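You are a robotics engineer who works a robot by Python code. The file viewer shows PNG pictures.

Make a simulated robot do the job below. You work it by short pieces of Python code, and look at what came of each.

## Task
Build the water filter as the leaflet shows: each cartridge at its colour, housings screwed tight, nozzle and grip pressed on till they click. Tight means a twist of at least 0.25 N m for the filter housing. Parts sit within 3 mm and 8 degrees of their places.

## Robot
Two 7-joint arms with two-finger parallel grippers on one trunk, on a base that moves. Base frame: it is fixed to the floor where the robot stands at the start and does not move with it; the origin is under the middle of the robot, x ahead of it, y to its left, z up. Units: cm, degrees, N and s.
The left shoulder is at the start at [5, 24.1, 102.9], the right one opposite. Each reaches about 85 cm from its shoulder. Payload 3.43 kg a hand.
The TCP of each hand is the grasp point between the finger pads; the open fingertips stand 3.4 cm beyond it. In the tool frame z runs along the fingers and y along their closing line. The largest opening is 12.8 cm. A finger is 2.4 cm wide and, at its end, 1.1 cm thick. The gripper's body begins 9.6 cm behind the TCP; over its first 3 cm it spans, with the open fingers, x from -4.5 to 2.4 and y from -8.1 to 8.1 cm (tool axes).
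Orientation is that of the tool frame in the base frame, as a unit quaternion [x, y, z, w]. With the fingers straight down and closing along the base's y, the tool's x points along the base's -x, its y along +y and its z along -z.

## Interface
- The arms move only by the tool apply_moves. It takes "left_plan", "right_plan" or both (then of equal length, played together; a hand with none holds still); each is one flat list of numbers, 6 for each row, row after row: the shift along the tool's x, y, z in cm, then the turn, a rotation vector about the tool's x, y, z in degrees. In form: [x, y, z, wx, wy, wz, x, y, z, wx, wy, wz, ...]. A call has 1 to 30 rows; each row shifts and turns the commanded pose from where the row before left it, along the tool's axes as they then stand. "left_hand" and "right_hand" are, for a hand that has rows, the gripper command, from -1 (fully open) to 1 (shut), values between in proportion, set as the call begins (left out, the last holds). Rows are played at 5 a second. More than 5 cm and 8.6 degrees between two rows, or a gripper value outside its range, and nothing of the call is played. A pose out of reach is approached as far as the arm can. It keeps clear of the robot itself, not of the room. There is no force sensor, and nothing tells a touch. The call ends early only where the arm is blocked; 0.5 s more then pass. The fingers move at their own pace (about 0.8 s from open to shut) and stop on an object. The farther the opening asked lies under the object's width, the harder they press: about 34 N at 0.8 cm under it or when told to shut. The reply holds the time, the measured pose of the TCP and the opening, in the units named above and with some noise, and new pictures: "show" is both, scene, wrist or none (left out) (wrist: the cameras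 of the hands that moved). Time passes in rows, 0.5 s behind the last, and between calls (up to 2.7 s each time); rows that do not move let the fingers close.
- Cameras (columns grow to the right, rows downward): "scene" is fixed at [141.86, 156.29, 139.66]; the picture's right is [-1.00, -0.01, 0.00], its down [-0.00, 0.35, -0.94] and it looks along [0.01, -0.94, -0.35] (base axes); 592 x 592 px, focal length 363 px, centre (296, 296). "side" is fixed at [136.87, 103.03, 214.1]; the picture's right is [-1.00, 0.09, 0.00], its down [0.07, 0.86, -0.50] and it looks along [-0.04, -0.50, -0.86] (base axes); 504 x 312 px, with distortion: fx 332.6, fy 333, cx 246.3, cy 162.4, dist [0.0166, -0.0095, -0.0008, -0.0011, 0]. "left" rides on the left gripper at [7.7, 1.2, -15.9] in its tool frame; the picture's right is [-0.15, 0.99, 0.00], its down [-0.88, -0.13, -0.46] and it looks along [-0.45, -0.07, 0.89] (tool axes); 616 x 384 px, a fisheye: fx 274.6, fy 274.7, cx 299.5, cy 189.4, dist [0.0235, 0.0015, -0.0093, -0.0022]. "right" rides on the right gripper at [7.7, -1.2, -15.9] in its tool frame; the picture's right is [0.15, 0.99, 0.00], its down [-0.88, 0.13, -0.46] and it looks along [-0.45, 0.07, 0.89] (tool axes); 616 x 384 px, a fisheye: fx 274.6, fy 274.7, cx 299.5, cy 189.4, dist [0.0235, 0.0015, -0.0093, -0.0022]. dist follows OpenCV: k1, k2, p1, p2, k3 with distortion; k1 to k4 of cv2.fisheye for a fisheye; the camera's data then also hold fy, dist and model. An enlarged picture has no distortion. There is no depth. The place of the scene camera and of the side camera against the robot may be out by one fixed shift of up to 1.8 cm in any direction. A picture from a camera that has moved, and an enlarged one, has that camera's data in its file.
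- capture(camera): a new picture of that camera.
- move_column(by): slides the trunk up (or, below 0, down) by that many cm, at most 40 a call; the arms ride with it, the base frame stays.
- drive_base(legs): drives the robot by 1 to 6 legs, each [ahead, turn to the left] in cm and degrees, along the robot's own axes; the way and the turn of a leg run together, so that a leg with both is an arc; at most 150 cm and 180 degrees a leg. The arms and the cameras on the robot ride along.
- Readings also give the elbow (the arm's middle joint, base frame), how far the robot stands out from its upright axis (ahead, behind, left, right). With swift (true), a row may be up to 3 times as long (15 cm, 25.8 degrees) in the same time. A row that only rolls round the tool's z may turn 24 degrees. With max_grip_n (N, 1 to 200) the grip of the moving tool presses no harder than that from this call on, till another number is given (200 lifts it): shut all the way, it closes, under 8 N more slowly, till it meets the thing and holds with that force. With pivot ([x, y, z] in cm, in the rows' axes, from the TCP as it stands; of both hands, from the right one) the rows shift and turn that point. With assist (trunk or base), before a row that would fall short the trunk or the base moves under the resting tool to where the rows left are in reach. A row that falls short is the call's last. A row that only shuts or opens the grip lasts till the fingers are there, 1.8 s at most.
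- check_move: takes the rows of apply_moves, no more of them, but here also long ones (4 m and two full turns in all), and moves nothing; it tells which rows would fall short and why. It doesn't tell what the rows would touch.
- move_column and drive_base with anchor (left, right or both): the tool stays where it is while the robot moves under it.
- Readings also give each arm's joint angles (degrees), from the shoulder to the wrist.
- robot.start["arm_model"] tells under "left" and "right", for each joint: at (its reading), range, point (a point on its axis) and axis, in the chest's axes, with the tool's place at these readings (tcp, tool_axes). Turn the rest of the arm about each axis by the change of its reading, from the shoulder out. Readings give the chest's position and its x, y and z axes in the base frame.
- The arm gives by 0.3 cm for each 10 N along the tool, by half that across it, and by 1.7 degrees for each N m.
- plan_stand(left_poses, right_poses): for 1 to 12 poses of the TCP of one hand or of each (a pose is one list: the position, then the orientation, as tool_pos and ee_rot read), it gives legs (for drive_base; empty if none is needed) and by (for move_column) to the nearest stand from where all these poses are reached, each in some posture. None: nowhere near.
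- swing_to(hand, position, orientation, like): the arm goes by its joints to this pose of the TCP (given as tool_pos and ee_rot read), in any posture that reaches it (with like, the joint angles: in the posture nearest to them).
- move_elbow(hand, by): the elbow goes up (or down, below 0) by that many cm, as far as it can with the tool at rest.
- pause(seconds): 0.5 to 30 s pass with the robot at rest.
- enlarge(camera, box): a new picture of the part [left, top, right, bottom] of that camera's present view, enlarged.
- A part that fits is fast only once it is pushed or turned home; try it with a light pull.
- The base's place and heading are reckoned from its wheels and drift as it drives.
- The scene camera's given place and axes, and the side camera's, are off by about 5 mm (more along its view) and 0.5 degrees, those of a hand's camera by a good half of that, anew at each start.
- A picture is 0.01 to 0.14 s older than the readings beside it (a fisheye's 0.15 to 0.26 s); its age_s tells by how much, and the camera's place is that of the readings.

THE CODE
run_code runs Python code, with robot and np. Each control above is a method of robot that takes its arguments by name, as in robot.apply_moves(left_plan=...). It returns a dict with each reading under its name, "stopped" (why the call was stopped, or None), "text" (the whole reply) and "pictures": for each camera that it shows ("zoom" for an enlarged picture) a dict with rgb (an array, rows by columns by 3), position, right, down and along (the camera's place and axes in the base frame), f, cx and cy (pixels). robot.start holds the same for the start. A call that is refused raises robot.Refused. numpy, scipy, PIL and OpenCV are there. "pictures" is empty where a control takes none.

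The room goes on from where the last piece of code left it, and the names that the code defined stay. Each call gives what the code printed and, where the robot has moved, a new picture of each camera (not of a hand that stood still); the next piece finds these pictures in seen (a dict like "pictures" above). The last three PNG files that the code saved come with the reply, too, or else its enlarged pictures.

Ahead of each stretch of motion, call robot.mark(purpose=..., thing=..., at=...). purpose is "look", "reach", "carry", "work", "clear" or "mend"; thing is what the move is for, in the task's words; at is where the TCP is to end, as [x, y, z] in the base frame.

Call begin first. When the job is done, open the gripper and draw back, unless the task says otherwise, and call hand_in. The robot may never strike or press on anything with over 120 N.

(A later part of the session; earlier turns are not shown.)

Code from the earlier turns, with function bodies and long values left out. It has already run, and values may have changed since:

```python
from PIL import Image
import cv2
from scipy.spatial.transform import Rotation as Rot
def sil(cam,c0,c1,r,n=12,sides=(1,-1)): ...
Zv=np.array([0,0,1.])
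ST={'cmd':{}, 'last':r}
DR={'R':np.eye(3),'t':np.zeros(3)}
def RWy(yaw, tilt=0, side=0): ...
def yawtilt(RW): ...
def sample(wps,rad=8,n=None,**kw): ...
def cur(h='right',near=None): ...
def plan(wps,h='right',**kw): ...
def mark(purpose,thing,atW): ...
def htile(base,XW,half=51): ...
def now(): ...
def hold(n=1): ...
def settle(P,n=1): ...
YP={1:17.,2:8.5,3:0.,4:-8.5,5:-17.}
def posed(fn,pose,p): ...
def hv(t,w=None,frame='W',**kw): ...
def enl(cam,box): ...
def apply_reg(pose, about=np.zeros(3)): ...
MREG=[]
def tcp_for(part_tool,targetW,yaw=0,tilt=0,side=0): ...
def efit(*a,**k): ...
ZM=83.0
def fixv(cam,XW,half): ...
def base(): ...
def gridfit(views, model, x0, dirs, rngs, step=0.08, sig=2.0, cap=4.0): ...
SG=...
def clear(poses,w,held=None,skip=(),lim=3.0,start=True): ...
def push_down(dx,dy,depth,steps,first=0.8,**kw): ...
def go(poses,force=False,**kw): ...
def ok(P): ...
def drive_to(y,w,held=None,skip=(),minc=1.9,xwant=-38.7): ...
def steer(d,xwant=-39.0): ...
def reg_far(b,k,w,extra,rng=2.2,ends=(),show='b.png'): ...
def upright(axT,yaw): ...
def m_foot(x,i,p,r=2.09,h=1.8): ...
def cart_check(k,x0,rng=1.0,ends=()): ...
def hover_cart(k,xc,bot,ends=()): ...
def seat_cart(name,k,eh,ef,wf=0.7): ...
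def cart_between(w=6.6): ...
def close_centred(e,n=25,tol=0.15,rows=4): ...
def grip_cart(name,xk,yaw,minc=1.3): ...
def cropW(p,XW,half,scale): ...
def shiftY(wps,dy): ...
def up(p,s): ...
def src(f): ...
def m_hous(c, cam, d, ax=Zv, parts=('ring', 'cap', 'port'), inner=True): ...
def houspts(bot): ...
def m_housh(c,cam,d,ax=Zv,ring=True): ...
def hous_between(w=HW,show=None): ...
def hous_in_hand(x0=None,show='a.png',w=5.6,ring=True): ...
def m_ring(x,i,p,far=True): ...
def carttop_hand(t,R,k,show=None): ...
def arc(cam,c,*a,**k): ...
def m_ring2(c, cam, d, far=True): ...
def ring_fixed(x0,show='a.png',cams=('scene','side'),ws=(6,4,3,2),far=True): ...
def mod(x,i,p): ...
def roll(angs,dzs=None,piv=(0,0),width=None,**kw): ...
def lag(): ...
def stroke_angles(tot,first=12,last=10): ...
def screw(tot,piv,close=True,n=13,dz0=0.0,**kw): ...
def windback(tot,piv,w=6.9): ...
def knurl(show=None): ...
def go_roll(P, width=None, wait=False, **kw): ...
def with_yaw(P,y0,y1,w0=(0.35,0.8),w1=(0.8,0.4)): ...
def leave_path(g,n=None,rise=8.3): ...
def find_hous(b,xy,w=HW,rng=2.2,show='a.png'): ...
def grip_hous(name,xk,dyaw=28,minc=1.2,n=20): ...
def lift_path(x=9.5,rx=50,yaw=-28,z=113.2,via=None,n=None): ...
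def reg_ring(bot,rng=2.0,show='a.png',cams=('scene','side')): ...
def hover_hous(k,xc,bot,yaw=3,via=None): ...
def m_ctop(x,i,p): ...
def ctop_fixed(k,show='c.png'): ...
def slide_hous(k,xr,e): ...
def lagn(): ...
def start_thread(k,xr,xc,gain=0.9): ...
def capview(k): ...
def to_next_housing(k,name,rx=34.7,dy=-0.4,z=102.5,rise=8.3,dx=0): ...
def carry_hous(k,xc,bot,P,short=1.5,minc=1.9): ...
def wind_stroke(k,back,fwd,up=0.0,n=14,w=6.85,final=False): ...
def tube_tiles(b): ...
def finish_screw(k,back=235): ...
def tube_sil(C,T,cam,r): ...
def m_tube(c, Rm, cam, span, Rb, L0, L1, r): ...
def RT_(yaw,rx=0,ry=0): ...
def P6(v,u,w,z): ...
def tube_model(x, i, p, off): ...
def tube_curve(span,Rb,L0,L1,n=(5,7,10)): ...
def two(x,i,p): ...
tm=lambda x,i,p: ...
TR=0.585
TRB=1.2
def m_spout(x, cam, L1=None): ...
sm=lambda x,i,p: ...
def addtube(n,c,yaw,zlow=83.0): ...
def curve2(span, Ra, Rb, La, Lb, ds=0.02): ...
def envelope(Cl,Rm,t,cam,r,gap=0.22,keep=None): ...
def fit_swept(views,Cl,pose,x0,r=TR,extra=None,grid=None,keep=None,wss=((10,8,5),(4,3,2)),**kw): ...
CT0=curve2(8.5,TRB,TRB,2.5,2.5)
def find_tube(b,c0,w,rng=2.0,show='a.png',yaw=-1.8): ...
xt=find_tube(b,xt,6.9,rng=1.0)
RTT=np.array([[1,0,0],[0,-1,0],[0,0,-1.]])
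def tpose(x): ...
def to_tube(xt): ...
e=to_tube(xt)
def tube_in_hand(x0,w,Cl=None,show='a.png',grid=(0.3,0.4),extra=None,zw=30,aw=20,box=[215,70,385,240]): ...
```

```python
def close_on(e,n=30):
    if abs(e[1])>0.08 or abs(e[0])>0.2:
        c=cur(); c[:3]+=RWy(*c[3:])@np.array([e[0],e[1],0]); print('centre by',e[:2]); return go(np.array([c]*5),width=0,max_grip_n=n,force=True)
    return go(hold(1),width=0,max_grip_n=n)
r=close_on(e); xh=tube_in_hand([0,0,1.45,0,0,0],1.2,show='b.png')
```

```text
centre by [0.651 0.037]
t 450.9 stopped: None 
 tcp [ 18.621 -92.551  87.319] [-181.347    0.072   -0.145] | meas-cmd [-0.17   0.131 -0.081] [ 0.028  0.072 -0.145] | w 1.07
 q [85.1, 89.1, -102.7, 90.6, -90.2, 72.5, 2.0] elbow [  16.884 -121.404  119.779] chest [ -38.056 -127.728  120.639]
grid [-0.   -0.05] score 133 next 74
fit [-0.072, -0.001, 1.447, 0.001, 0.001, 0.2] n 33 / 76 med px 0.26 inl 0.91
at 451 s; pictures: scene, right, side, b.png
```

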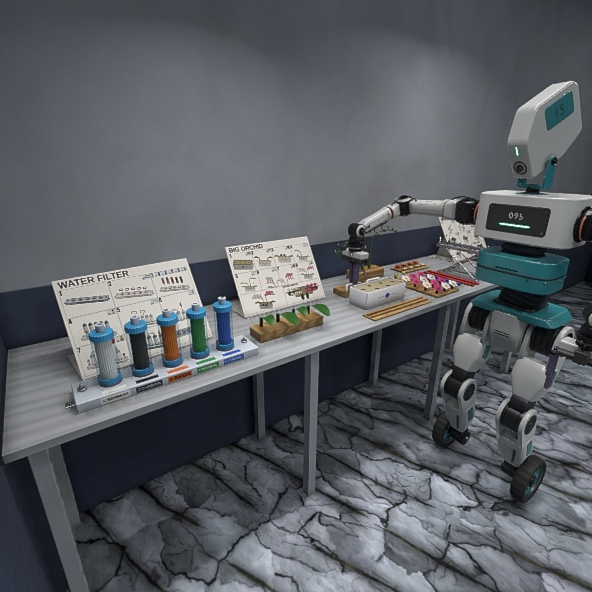

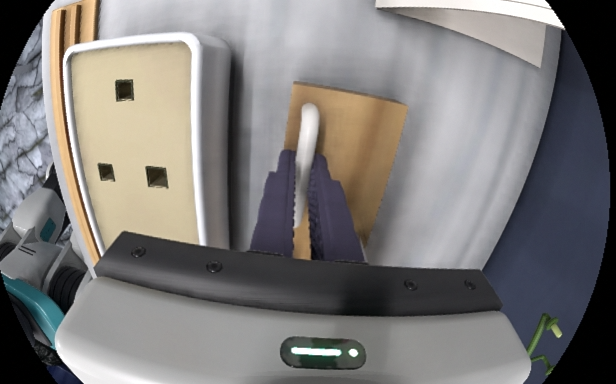

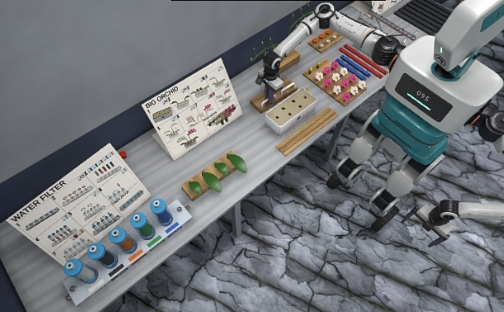

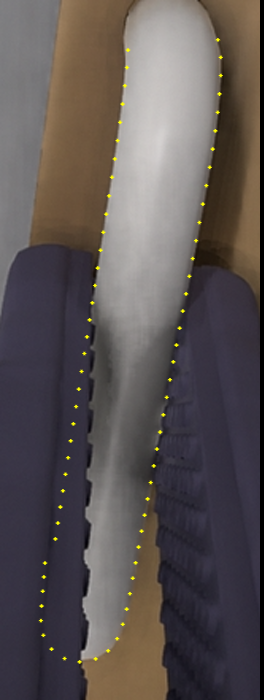

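```python
def tubepts(xh,L=5.5):
    Rm,t=tpose(xh); C=curve2(8.5,TRB,TRB,L,L,ds=0.5)@Rm.T+t; return np.vstack([C+d for d in np.array([[0.6,0,0],[-0.6,0,0],[0,0.6,0],[0,-0.6,0]])])
def lift_tube(x=0.5,rx=50,z=110,yaw=-180):
    c=cur(); g=np.array([x,base()[0][1]+rx,z,yaw,0,0]); up=np.array([c+[0,0,dz,0,0,0] for dz in (0.4,1.2,2.4)])
    P=sample([up[-1],c+[0,0,10.5,0,0,0],g],rad=6,v0=1.9,v1=0.8,vmax=4.0); return np.vstack([up,P])
del SG['t1']; P=lift_tube(); print(len(P),ok(P)); print(np.round(P[:,:4],1)); cl=clear(P[4:],1.2,held=tubepts(xh),start=False); assert all(v[0]>1.5 for v in cl.values())
mark('carry','U-tube',[0,12.75,104.4]); r=go(P)
b,t,R=now(); xh=tube_in_hand(xh,1.2,show='b.png'); cW=t+R@xh[:3]
ims=[fixv(cn,cW-[0,0,2],30)['rgb'] for cn in ('scene','side')]
Image.fromarray(np.hstack([cv2.resize(i,(int(i.shape[1]*700/i.shape[0]),700)) for i in ims])).save('a.png')
```

```text
14 OK
[[  18.8  -92.7   87.8 -181.4]
 [  18.8  -92.7   88.6 -181.4]
 [  18.8  -92.7   89.8 -181.4]
 [  18.8  -92.7   91.6 -181.4]
 [  18.5  -92.5   94.7 -181.4]
 [  17.3  -91.4   98.  -181.3]
 [  15.1  -89.7  100.3 -181.1]
 [  12.5  -87.6  102.  -180.9]
 [  10.   -85.5  103.7 -180.7]
 [   7.4  -83.4  105.4 -180.5]
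 [   4.9  -81.3  107.1 -180.3]
 [   2.5  -79.3  108.7 -180.1]
 [   1.   -78.1  109.7 -180. ]
 [   0.5  -77.7  110.  -180. ]]
clearance {'t2': (2.8, [18.5, -92.5, 94.7, -181.4])}
t 454.2 stopped: None 
 tcp [  0.403 -77.64  109.959] [-180.007   -0.108    0.038] | meas-cmd [-0.097  0.088 -0.041] [-0.007 -0.108  0.038] | w 1.07
 q [104.0, 55.4, -87.4, 79.9, -84.5, 105.2, 24.7] elbow [  10.539 -104.702  125.659] chest [ -38.042 -127.727  120.649]
now [  0.563 -77.757 110.097] [-180.118   -0.08    -0.068] | -cmd [ 0.063 -0.029  0.097] [-0.118 -0.08  -0.068]
grid [ 0.05 -0.  ] score 117 next 67
fit [-0.069, 0.028, 1.54, 0.002, 0.001, -0.215] n 31 / 76 med px 0.24 inl 0.71
at 454 s; pictures: scene, right, side, b.png, a.png
```

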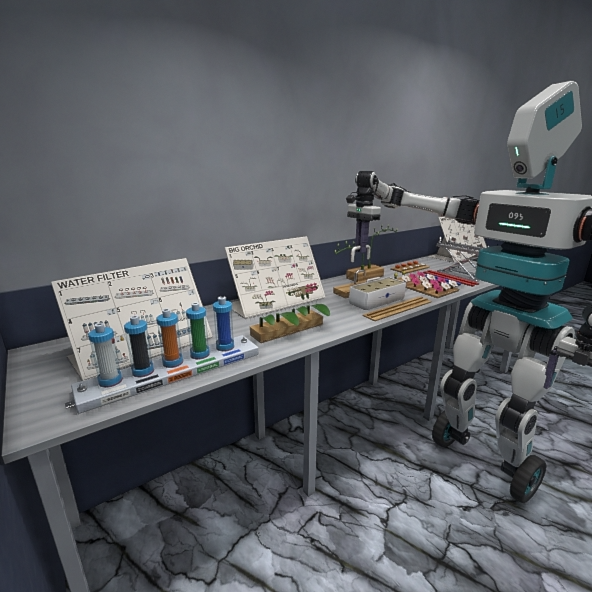

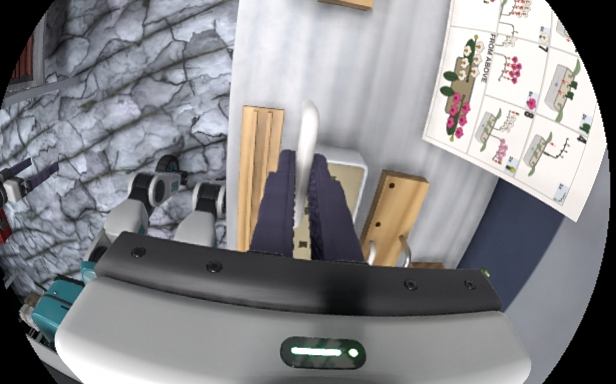

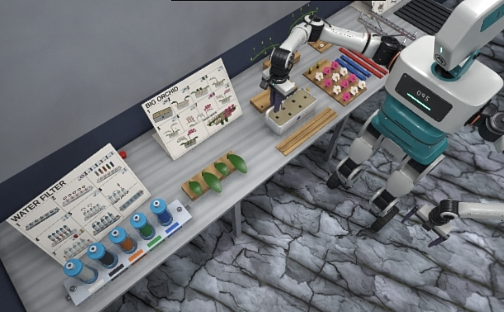

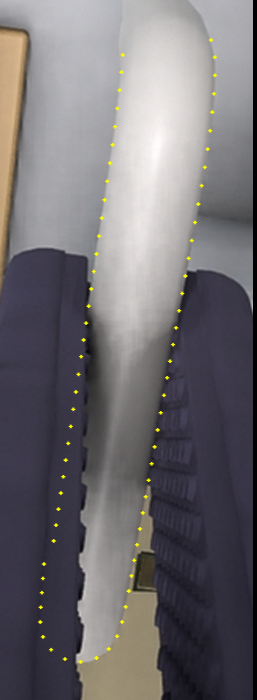

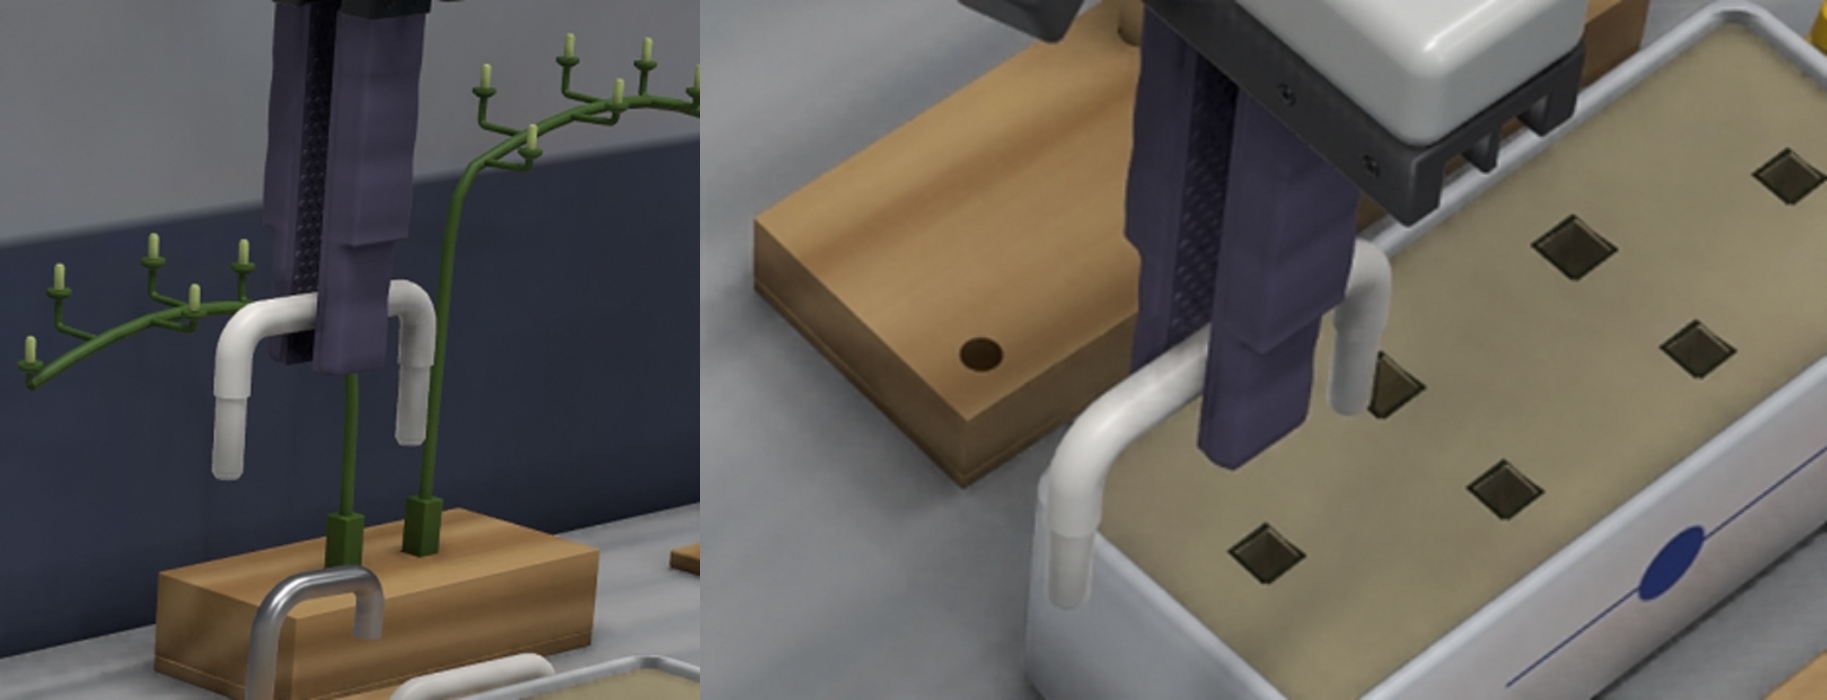

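```python
def spig(Rm,t,cam,d,us=(-4.25,4.25)):
    # d: shoulder depth, end depth, spigot r
    L=[]; up=Rm[:,2]
    for u in us:
        c=t+Rm[:,0]*u; L+=[sil(cam,c-up*(d[0]+0.3),c-up*(d[1]-0.35),d[2],9),arc(cam,c-up*d[1],d[2]-0.08,'near',6,ax=up,span=50),arc(cam,c-up*d[0],TR,'near',6,ax=up,span=60)]
    return L
def wpose(x): return RT_(x[3],x[4],x[5]),np.array(x[:3])
outer=lambda c:abs(c[0])>2.6
fv=[fixv(cn,cW-[0,0,2],24) for cn in ('scene','side')]
x0=np.r_[cW+[-0.75,2,0],-0.9,0,0,2.8,5.5,0.5]
x=fit_swept(fv,CT0,wpose,x0,extra=lambda Rm,t,cam,x:spig(Rm,t,cam,x[6:]),keep=outer,grid=(np.eye(9)[:3],(1.0,1.0,0.4),0.08),show='a.png',prior=lambda x:np.r_[x[4:6]*0.3,(x[6:]-x0[6:])*1])
```

```text
grid [ 0.2  -0.52  0.  ] score 652 next 620
fit [-0.037, -76.235, 108.417, -0.87, 0.299, -0.279, 2.422, 5.188, 0.509] n 216 / 224 med px 0.31 inl 0.88
at 454 s; pictures: a.png
```

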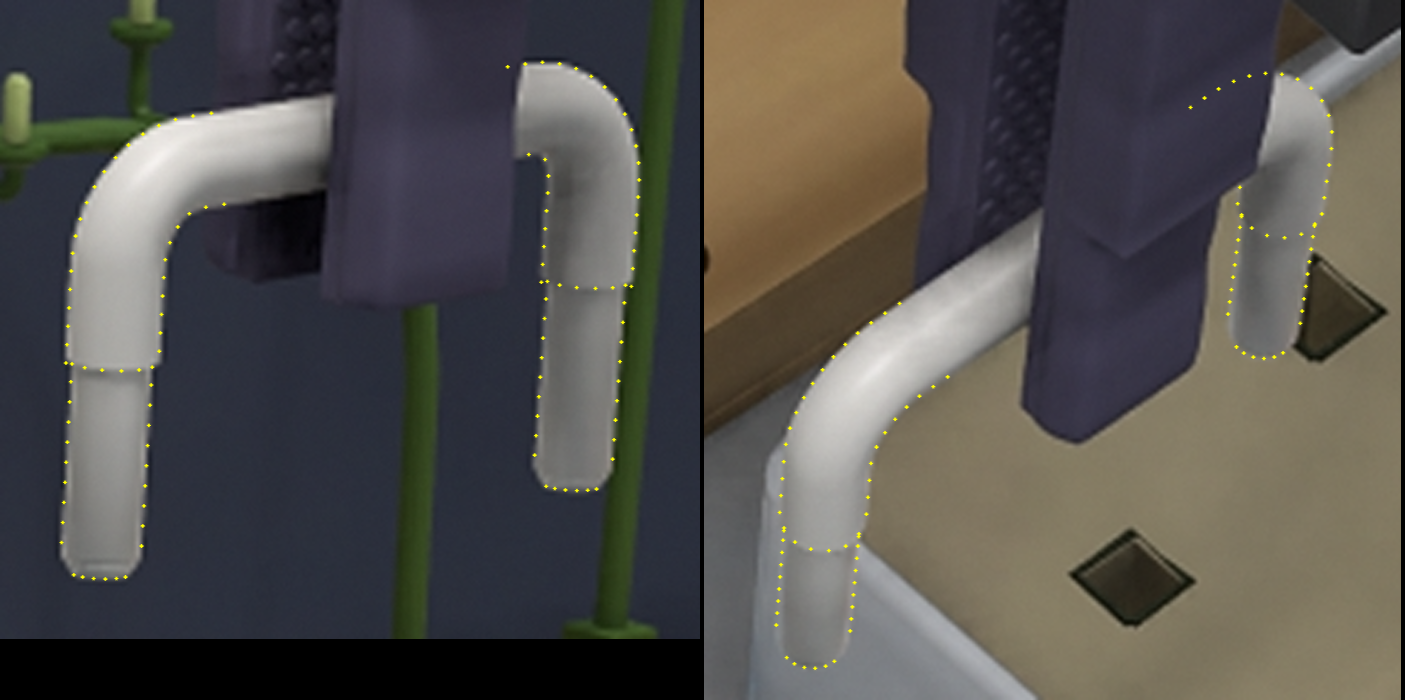

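```python
SD=np.array([2.42,5.19,0.507]); CT1=curve2(8.5,TRB,TRB,2.3,2.3)
r=drive_to(12.75-2.5,1.2,held=tubepts(xh,5.2))
def tube_fixed(x0,grid=None,show='a.png',half=34,aw=0.3,wss=((8,5),(4,3,2)),cams=('scene','side')):
    x0=np.array(x0,float); fv=[fixv(cn,x0[:3]-[0,0,2.5],half) for cn in cams]
    return fit_swept(fv,CT1,wpose,x0,extra=lambda Rm,t,cam,x:spig(Rm,t,cam,SD),keep=outer,grid=grid,show=show,wss=wss,prior=lambda x:(x[4:6]-x0[4:6])*aw)
def m_port(c,cam):
    c=np.array(c); return [arc(cam,c,0.555,'all',20),arc(cam,c-Zv*0.03,1.09,'far',14,span=80),sil(cam,c-Zv*0.2,c-Zv*1.8,1.1,7),arc(cam,c-Zv*2.0,1.1,'near',12,span=70)]
def port_fixed(k,show=None):
    fv=[fixv(cn,[0,YP[k],99.5],24) for cn in ('scene','side')]
    return efit(fv,lambda x,i,p:m_port(x,p['position']),[0.02,YP[k],100.1],ws=(6,4,3,2),thr=1.0,show=show)
b,t,R=now(); cW=t+R@xh[:3]
xw=tube_fixed(np.r_[cW,yawtilt(R)[0]%360-180,0,0],grid=(np.eye(6)[:3],(1.6,2.2,0.3),0.1)); print('fixed - predicted',xw[:3]-cW)
PT={k:port_fixed(k,show='b.png' if k==3 else None) for k in YP}
```

```text
clearance {'H5': (3.2, [0.5, -11.7, 110.0, -180.0]), 'H4': (3.2, [0.5, -2.9, 110.0, -180.0]), 'H3': (3.2, [0.5, 5.9, 110.0, -180.0]), 'H2': (3.3, [0.5, 10.2, 110.0, -180.0]), 'H1': (3.8, [0.5, 10.2, 110.0, -180.0])}
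moved 87.65442202193795 heading 37.83025784491034 -> 37.50361382384723
t 458.9 stopped: None 
 tcp [  2.932   9.741 109.799] [-180.369   -0.108    0.037] | meas-cmd [-0.141  0.066 -0.201] [-0.042 -0.108  0.037] | w 1.07
 q [104.0, 55.5, -87.4, 80.1, -84.5, 105.2, 24.8] elbow [ 13.026 -17.325 125.509] chest [-35.754 -40.102 120.689]
(array([-35.754, -40.102]), np.float64(-1.0397632974204953))
now [  3.22    9.858 109.891] [-180.35    -0.131   -0.044] | -cmd [0.144 0.058 0.046] [ 0.003 -0.036 -0.041]
grid [ 0.4 -0.6  0. ] score 589 next 472
fit [3.626, 9.203, 108.385, -1.585, 0.155, -0.216] n 219 / 224 med px 0.37 inl 0.85
fixed - predicted [ 0.38  -0.588  0.034]
fit [-0.015, 17.022, 100.082] n 119 / 120 med px 0.30 inl 0.89
fit [0.003, 8.514, 100.076] n 120 / 120 med px 0.27 inl 0.88
fit [-0.014, 0.013, 100.087] n 119 / 120 med px 0.28 inl 0.84
fit [-0.014, -8.491, 100.09] n 119 / 120 med px 0.24 inl 0.87
fit [-0.012, -16.991, 100.094] n 120 / 120 med px 0.21 inl 0.88
at 459 s; pictures: scene, right, left, side, a.png, b.png
```

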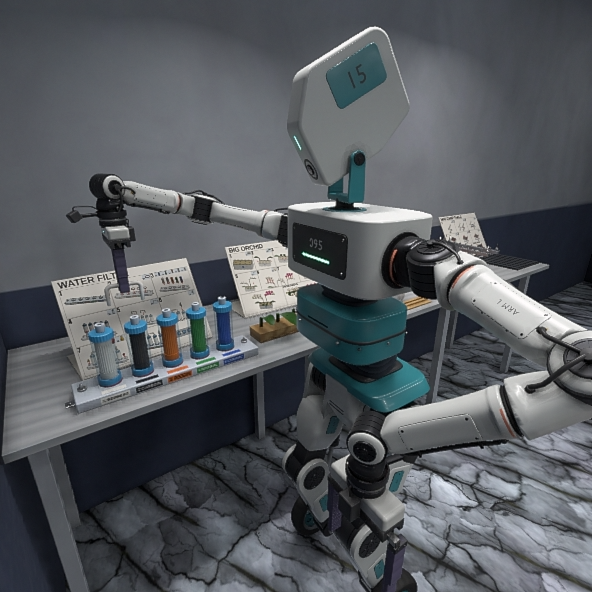

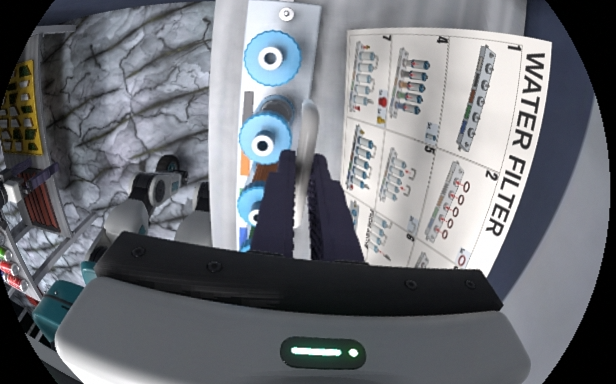

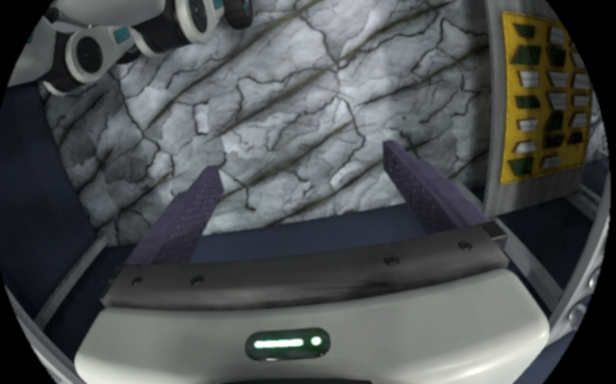

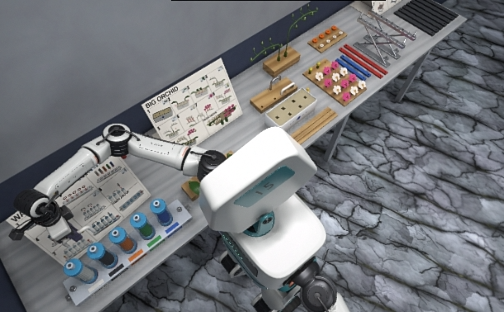

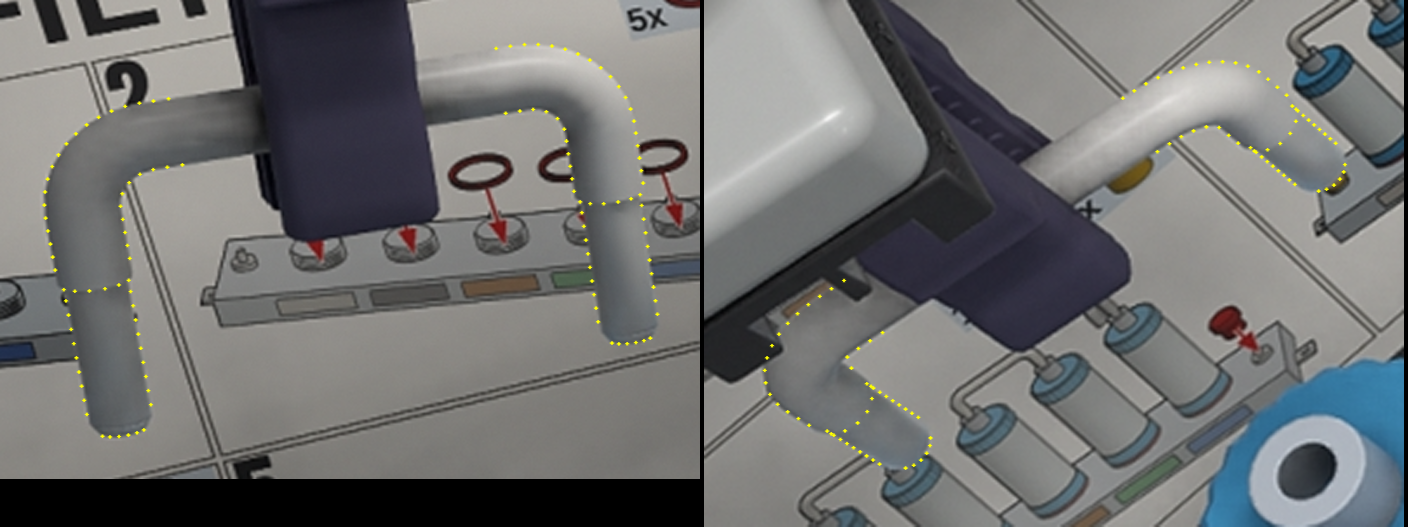

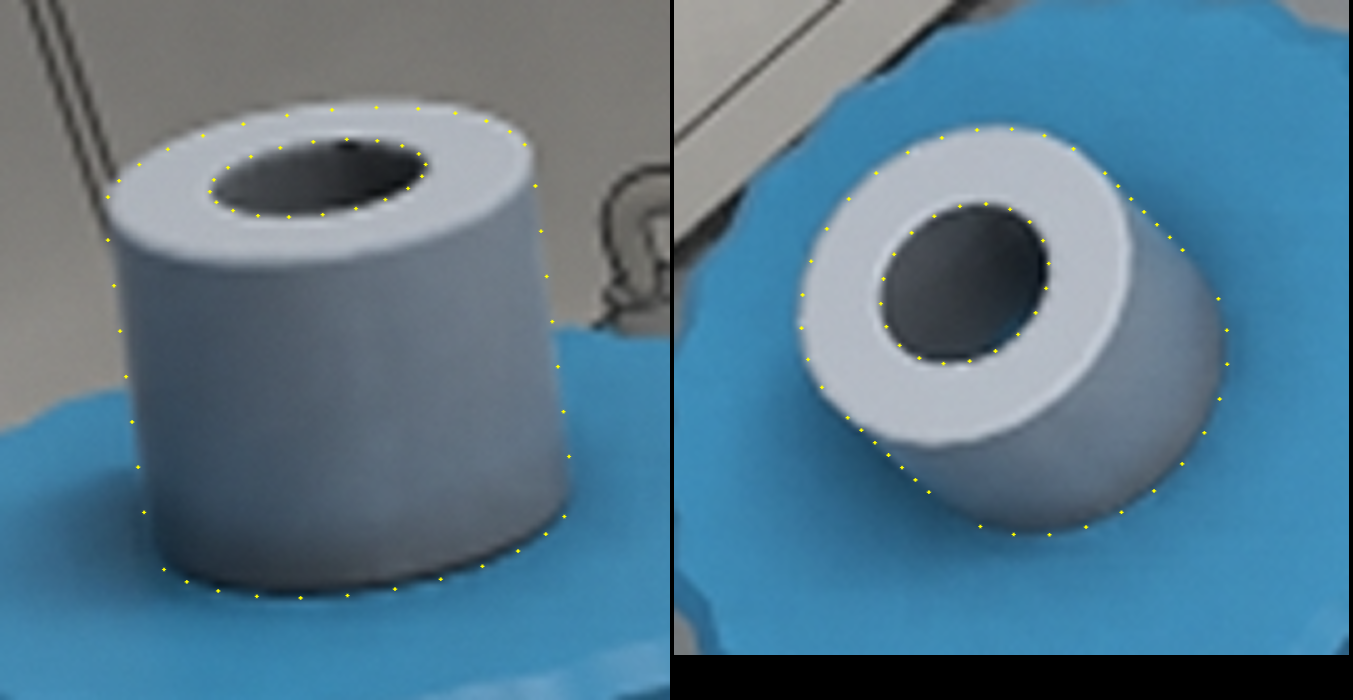

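```python
def m_porth(c,cam):
    c=np.array(c); return [arc(cam,c,0.555,'all',16),arc(cam,c-Zv*0.03,1.085,'all',24)]
def reg_ports(b,ks,w,about,extra=None,rng=1.5,show='a.png',apply=True):
    vs=[hv(htile(b,[0,YP[k],100],40),w,extra=extra) for k in ks]
    mod=lambda x,i,p:posed(lambda cam:m_porth([0,YP[ks[i]],100.085-ZM],cam),x,p)
    x0=gridfit(vs,mod,np.r_[0,0,ZM,0,0,0],np.eye(6)[[0,1,5]],(rng,rng,2.0),step=0.1,sig=2.5)
    x=efit(vs,mod,x0,ws=(10,6,4,3,2),prior=lambda x:np.r_[x[3:5]*50,(x[2]-ZM)*2],show=show,thr=1.5)
    Rf=Rot.from_rotvec(x[3:6],degrees=True).as_matrix(); print('seen at',Rf@np.array(about)+x[:3],'rot',x[3:6])
    MREG.append((None,x,dict(R=DR['R'].copy(),t=DR['t'].copy())))
    if apply: apply_reg(x,np.array(about,float))
    return x
x=reg_ports(b,(1,2),1.2,[0,12.75,100.085-ZM],apply=False)
xh2=tube_in_hand(xh,1.2,show='b.png',zw=30)
```

```text
grid [-0.4  0.3  1.3] score 297 next 295
fit [-0.396, 0.336, 83.001, 0.001, 0.0, 1.39] n 79 / 80 med px 0.38 inl 0.89
seen at [ -0.705  13.082 100.086] rot [0.001 0.    1.39 ]
grid [-0.   -0.05] score 106 next 59
fit [-0.092, 0.02, 1.543, 0.004, 0.002, -0.269] n 32 / 76 med px 0.17 inl 0.97
at 459 s; pictures: a.png, b.png
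```

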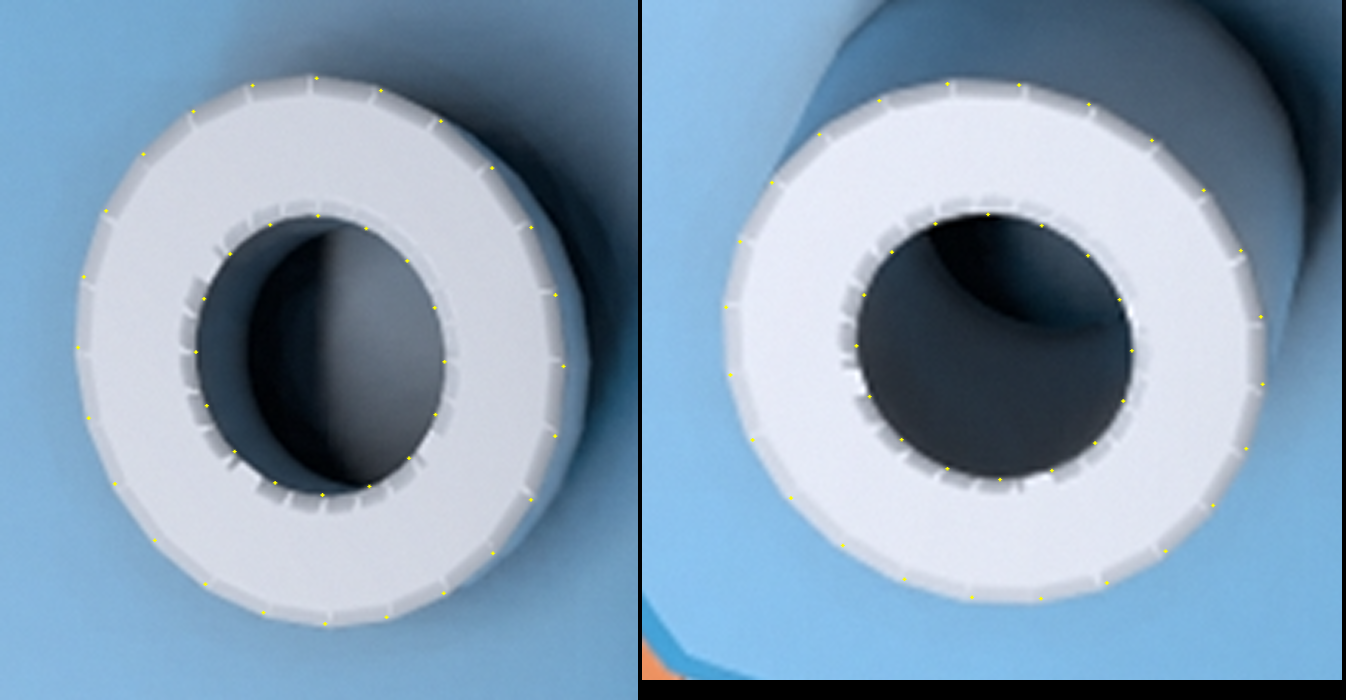

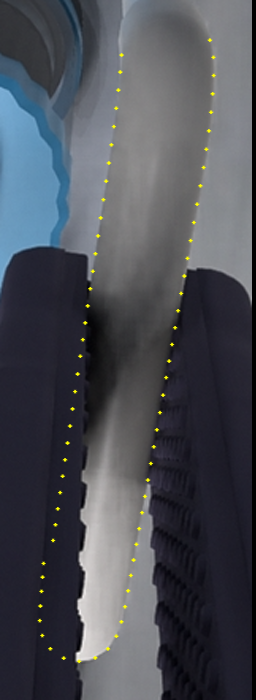

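```python
apply_reg(x,np.array([0,12.75,100.085-ZM])); b,t,R=now(); DR['t']=DR['t']+0.6*(xw[:3]-(t+R@xh[:3]))*[1,1,0]; print(base())
ZP=100.085
def legs(xw,L=None):
    Rm,t=wpose(xw); return np.array([t+Rm[:,0]*u-Rm[:,2]*(SD[1] if L is None else L) for u in (-4.25,4.25)])
def hover_tube(ks,xh,tube_yaw_err,h=0.6):
    yc=(YP[ks[0]]+YP[ks[1]])/2; c=cur(); g=tcp_for(xh[:3],[0,yc,ZP+h+SD[1]],c[3]-tube_yaw_err,0,0)
    P=settle(plan([g+[0,0,1.6,0,0,0],g],rad=1.5,v0=1.0,v1=0.35,acc=1.0),3); clear(P,1.2,held=tubepts(xh,5.2))
    mark('carry','U-tube',[0,yc,104.5]); r=go(P); return tube_check(ks,xh)
def tube_check(ks,xh):
    b,t,R=now(); cW=t+R@xh[:3]; xw=tube_fixed(np.r_[cW,0,0,0],grid=(np.eye(6)[:3],(0.5,0.5,0.3),0.07))
    tg=np.array([[0,YP[max(ks)],ZP],[0,YP[min(ks)],ZP]])+[-0.01,0.013,0]; e=legs(xw)-tg; print('leg ends - ports (fixed)\n',e); return xw,e
xw,e=hover_tube((1,2),xh,-1.5)
```

```text
DR [ 2.485 -3.306  0.048] -3.321082448351531
now [  3.846   9.431 109.889] [-181.74    -0.131   -0.044] | -cmd [0.145 0.055 0.046] [ 0.003 -0.036 -0.041]
(array([-36.475, -39.665]), np.float64(-2.429744755812577))
clearance {'H2': (0.6, [-0.0, 12.8, 107.4, -180.2]), 'H1': (1.1, [-0.0, 12.8, 107.4, -180.2])}
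t 460.5 stopped: None 
 tcp [ -0.184  12.832 107.338] [-180.31    -0.039   -0.108] | meas-cmd [-0.157  0.013 -0.077] [-0.067 -0.039 -0.108] | w 1.07
 q [100.7, 47.8, -87.9, 74.4, -85.6, 101.5, 25.2] elbow [ 10.015 -14.772 124.818] chest [-36.48  -39.609 120.688]
now [ -0.065  12.831 107.491] [-180.43    -0.034   -0.128] | -cmd [-0.038  0.011  0.076] [-0.187 -0.034 -0.128]
grid [-0.01 -0.01 -0.02] score 692 next 549
fit [-0.015, 12.746, 105.895, -0.12, 0.302, -0.304] n 221 / 224 med px 0.36 inl 0.86
leg ends - ports (fixed)
 [[-0.041  0.01   0.598]
 [-0.024  0.01   0.643]]
at 461 s; pictures: scene, right, side, a.png
```

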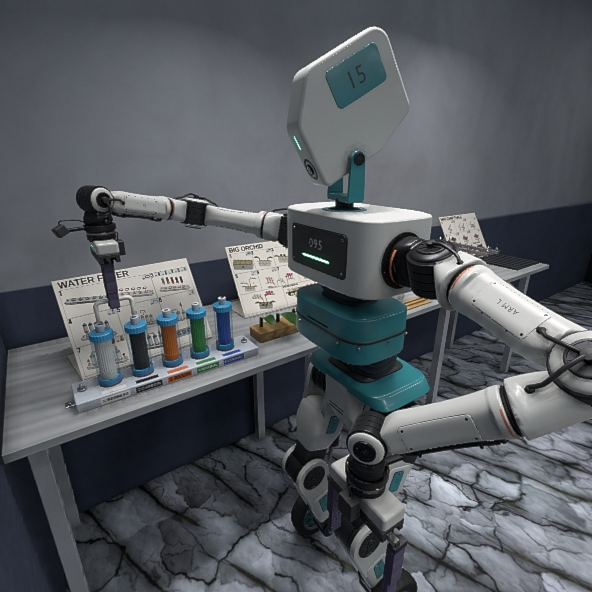

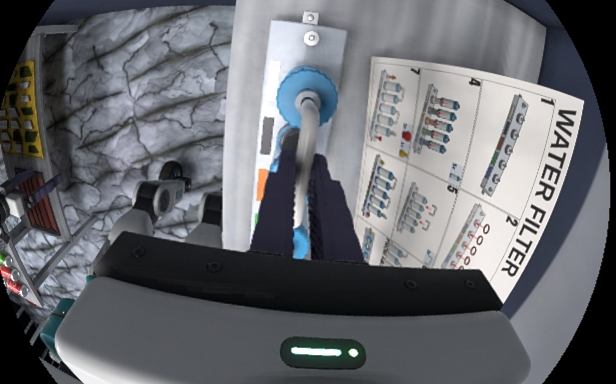

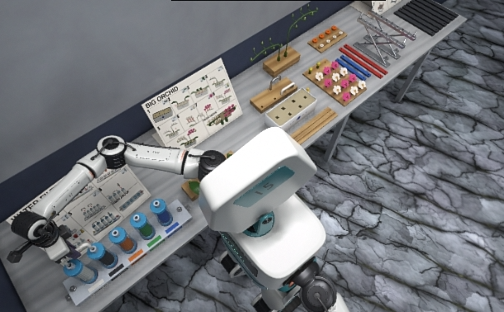

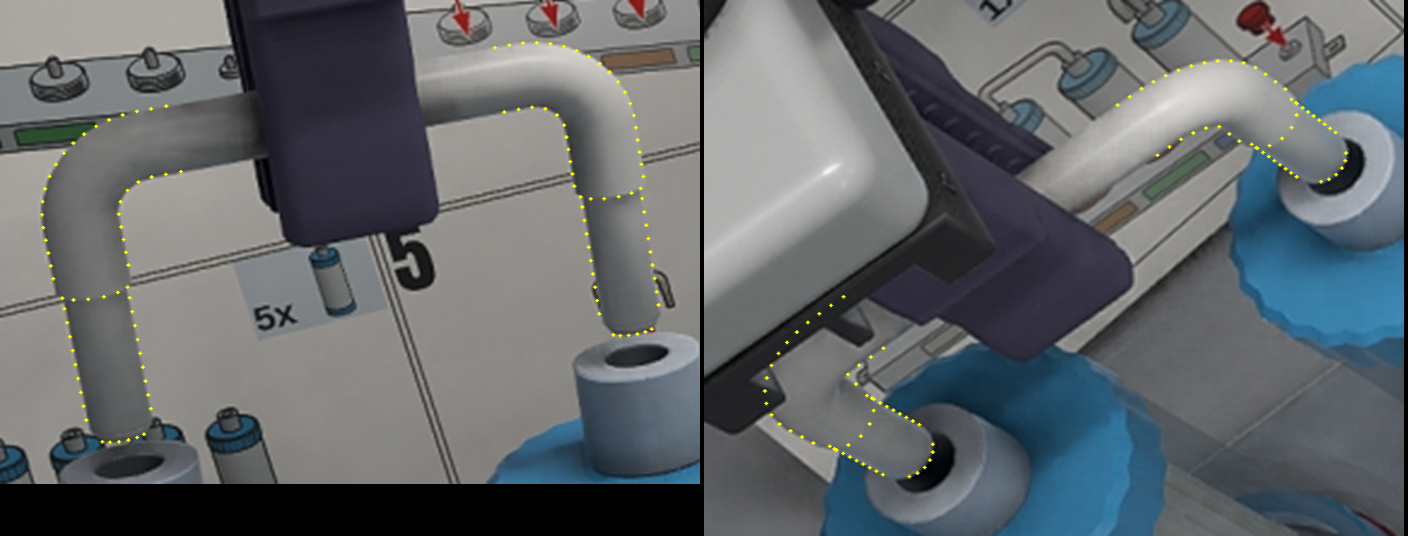

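```python
mark('work','U-tube',[0,12.75,104.8])
r=push_down(0.03,0.0,1.45,[0.12,0.32,0.55,0.8,1.0],first=1.0)
xw,e=tube_check((1,2),xh)
```

```text
t 461.8 stopped: None 
 tcp [ -0.065  12.772 105.998] [-180.31    -0.039   -0.108] | meas-cmd [-0.068 -0.048  0.033] [-0.067 -0.039 -0.108] | w 1.07
 q [99.2, 48.3, -88.2, 75.1, -86.2, 99.9, 25.3] elbow [ 10.43  -14.885 124.588] chest [-36.48  -39.609 120.688]
went down 1.3400000000000034 of 1.45
now [ -0.108  12.896 106.008] [-180.525    0.03    -0.21 ] | -cmd [-0.111  0.077  0.043] [-0.282  0.03  -0.21 ]
grid [ 0.13 -0.01  0.05] score 605 next 463
fit [-0.004, 12.812, 104.527, 0.019, 0.105, -0.189] n 199 / 222 med px 0.36 inl 0.85
leg ends - ports (fixed)
 [[-0.002  0.066 -0.762]
 [-0.005  0.066 -0.734]]
at 462 s; pictures: scene, right, side, a.png
```

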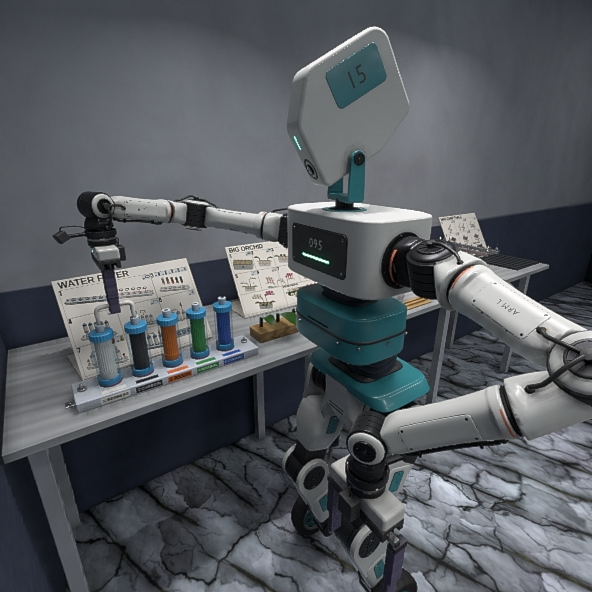

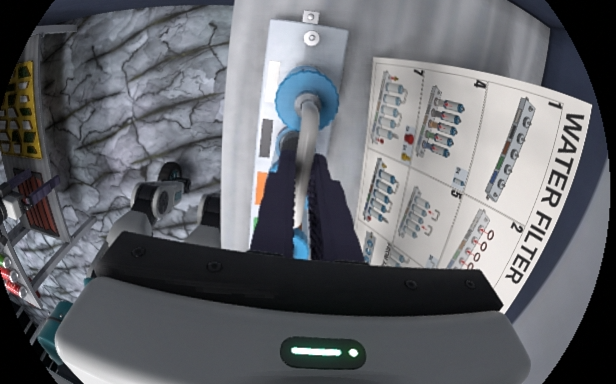

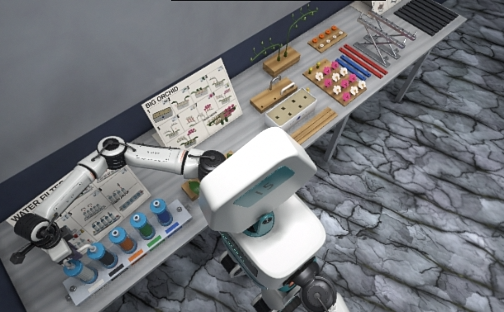

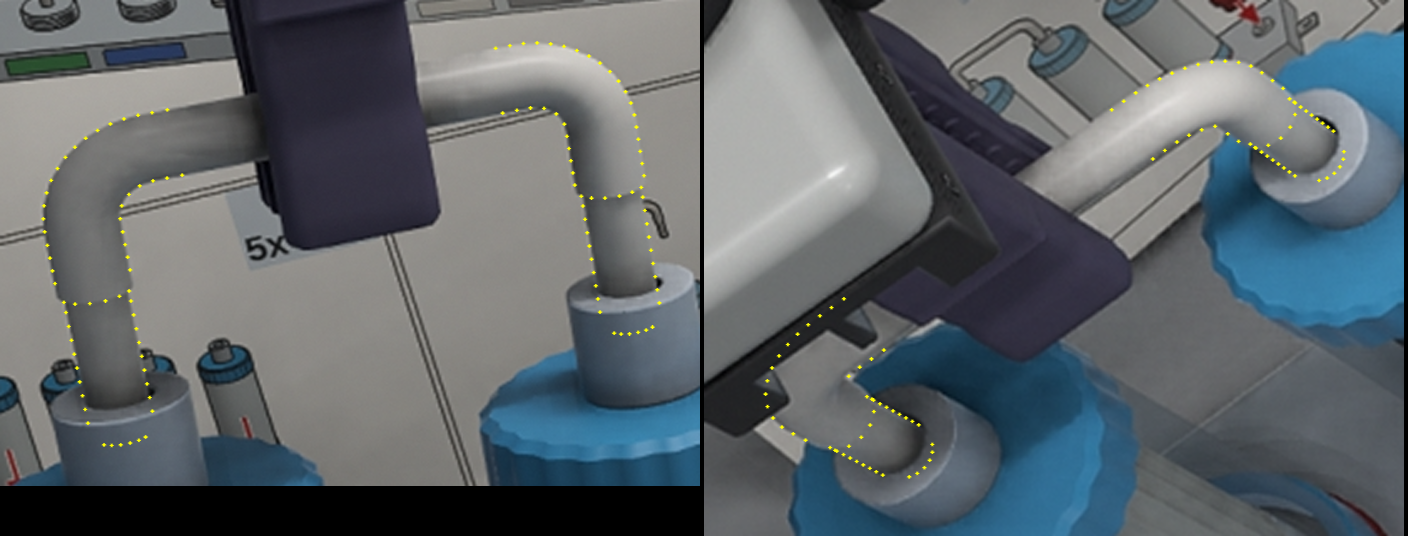

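```python
def spig_in(Rm,t,cam,d,us=(-4.25,4.25),vis=0.5):
    L=[]; up=Rm[:,2]
    for u in us:
        c=t+Rm[:,0]*u; L+=[arc(cam,c-up*d[0],TR,'near',6,ax=up,span=60)]
    return L
def tube_seated(ks,z,show='a.png',keep=outer):
    yc=(YP[ks[0]]+YP[ks[1]])/2; x0=np.r_[0,yc,z,0,0,0]; fv=[fixv(cn,x0[:3]-[0,0,1.5],36) for cn in ('scene','side')]
    x=fit_swept(fv,CT1,wpose,x0,extra=lambda Rm,t,cam,x:spig_in(Rm,t,cam,SD),keep=keep,grid=(np.eye(6)[2:3],(0.8,),0.04),show=show,wss=((6,4),(4,3,2)),prior=lambda x:x[3:6]*0.5)
    print('leg ends - ports\n',legs(x)-np.array([[0,YP[max(ks)],ZP],[0,YP[min(ks)],ZP]])); return x
r=push_down(0.0,-0.04,1.7,[0.2,0.45,0.7,0.88,1.0,1.0],first=1.0)
xw=tube_seated((1,2),103.1)
```

```text
t 463.1 stopped: None 
 tcp [ -0.221  12.928 104.878] [-180.31     0.03    -0.254] | meas-cmd [-0.224  0.149  0.613] [-0.067  0.03  -0.254] | w 1.07
 q [97.9, 48.7, -88.3, 75.7, -86.6, 98.6, 25.3] elbow [ 10.581 -14.907 124.048] chest [-36.519 -39.655 120.698]
went down 1.1200000000000045 of 1.7
grid [0.24] score 442 next 293
fit [0.074, 12.757, 103.286, -0.272, 0.701, -0.001] n 123 / 128 med px 0.22 inl 0.93
leg ends - ports
 [[-0.01   0.007 -1.988]
 [ 0.031  0.007 -1.988]]
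at 463 s; pictures: scene, right, side, a.png
```

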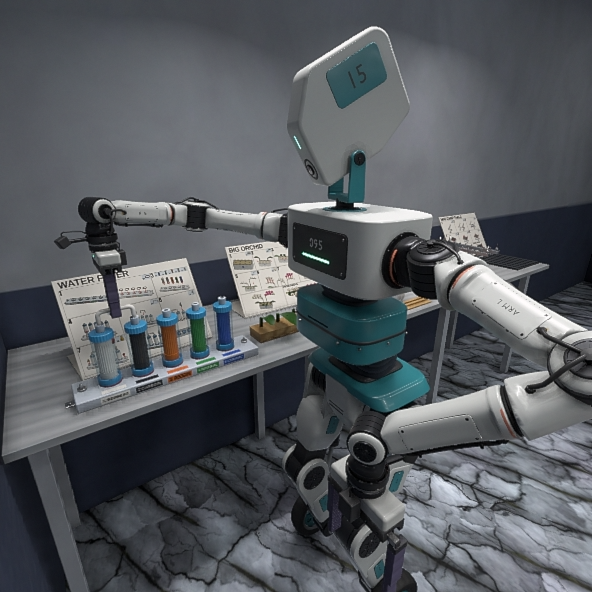

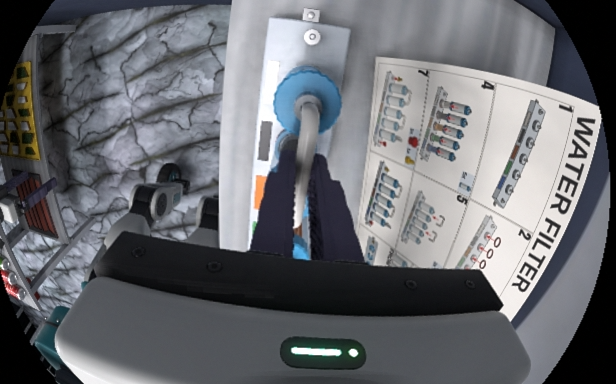

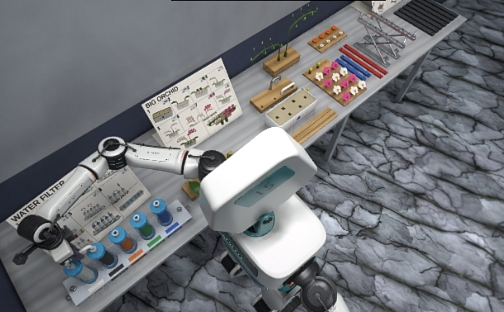

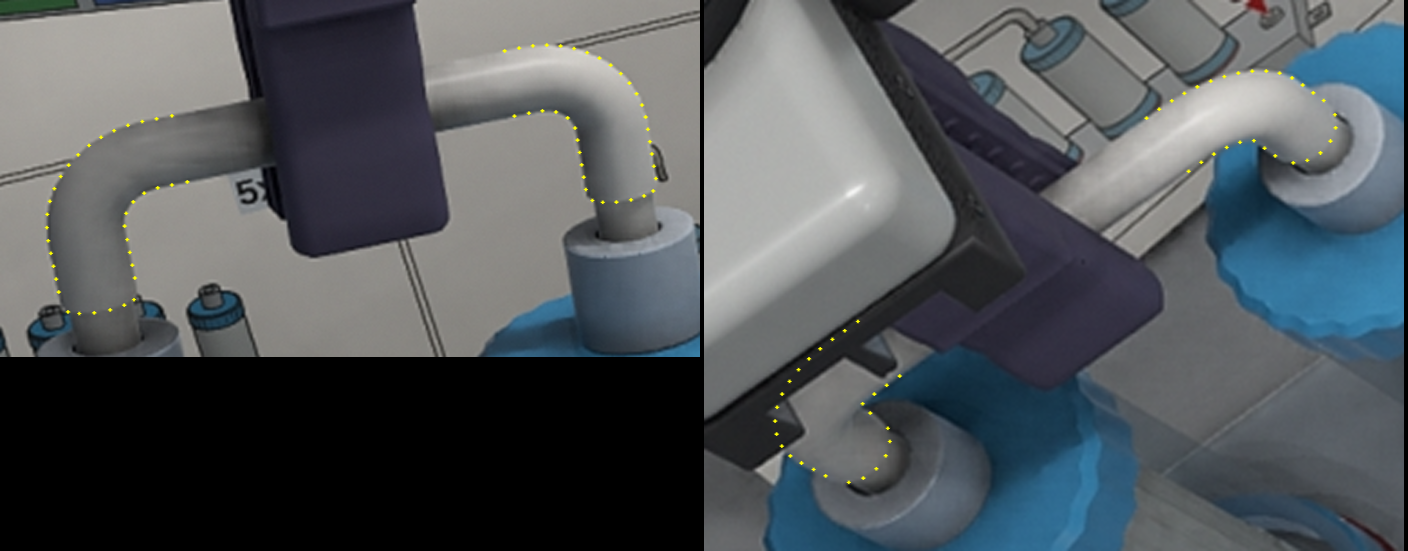

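```python
a=enl('right',[395,160,465,240])['rgb']; b_=enl('right',[360,130,420,215])['rgb']; c_=enl('right',[360,70,420,150])['rgb']
ims=[np.rot90(i,1) for i in (a,b_,c_)]
Image.fromarray(np.hstack([cv2.resize(i,(int(i.shape[1]*480/i.shape[0]),480)) for i in ims])).save('a.png')
s=robot.enlarge(camera='scene',box=[125,280,205,345])['pictures']['zoom']['rgb']; Image.fromarray(cv2.resize(s,None,fx=2,fy=2,interpolation=cv2.INTER_CUBIC)).save('b.png')
```

```text
at 463 s; pictures: a.png, b.png
```

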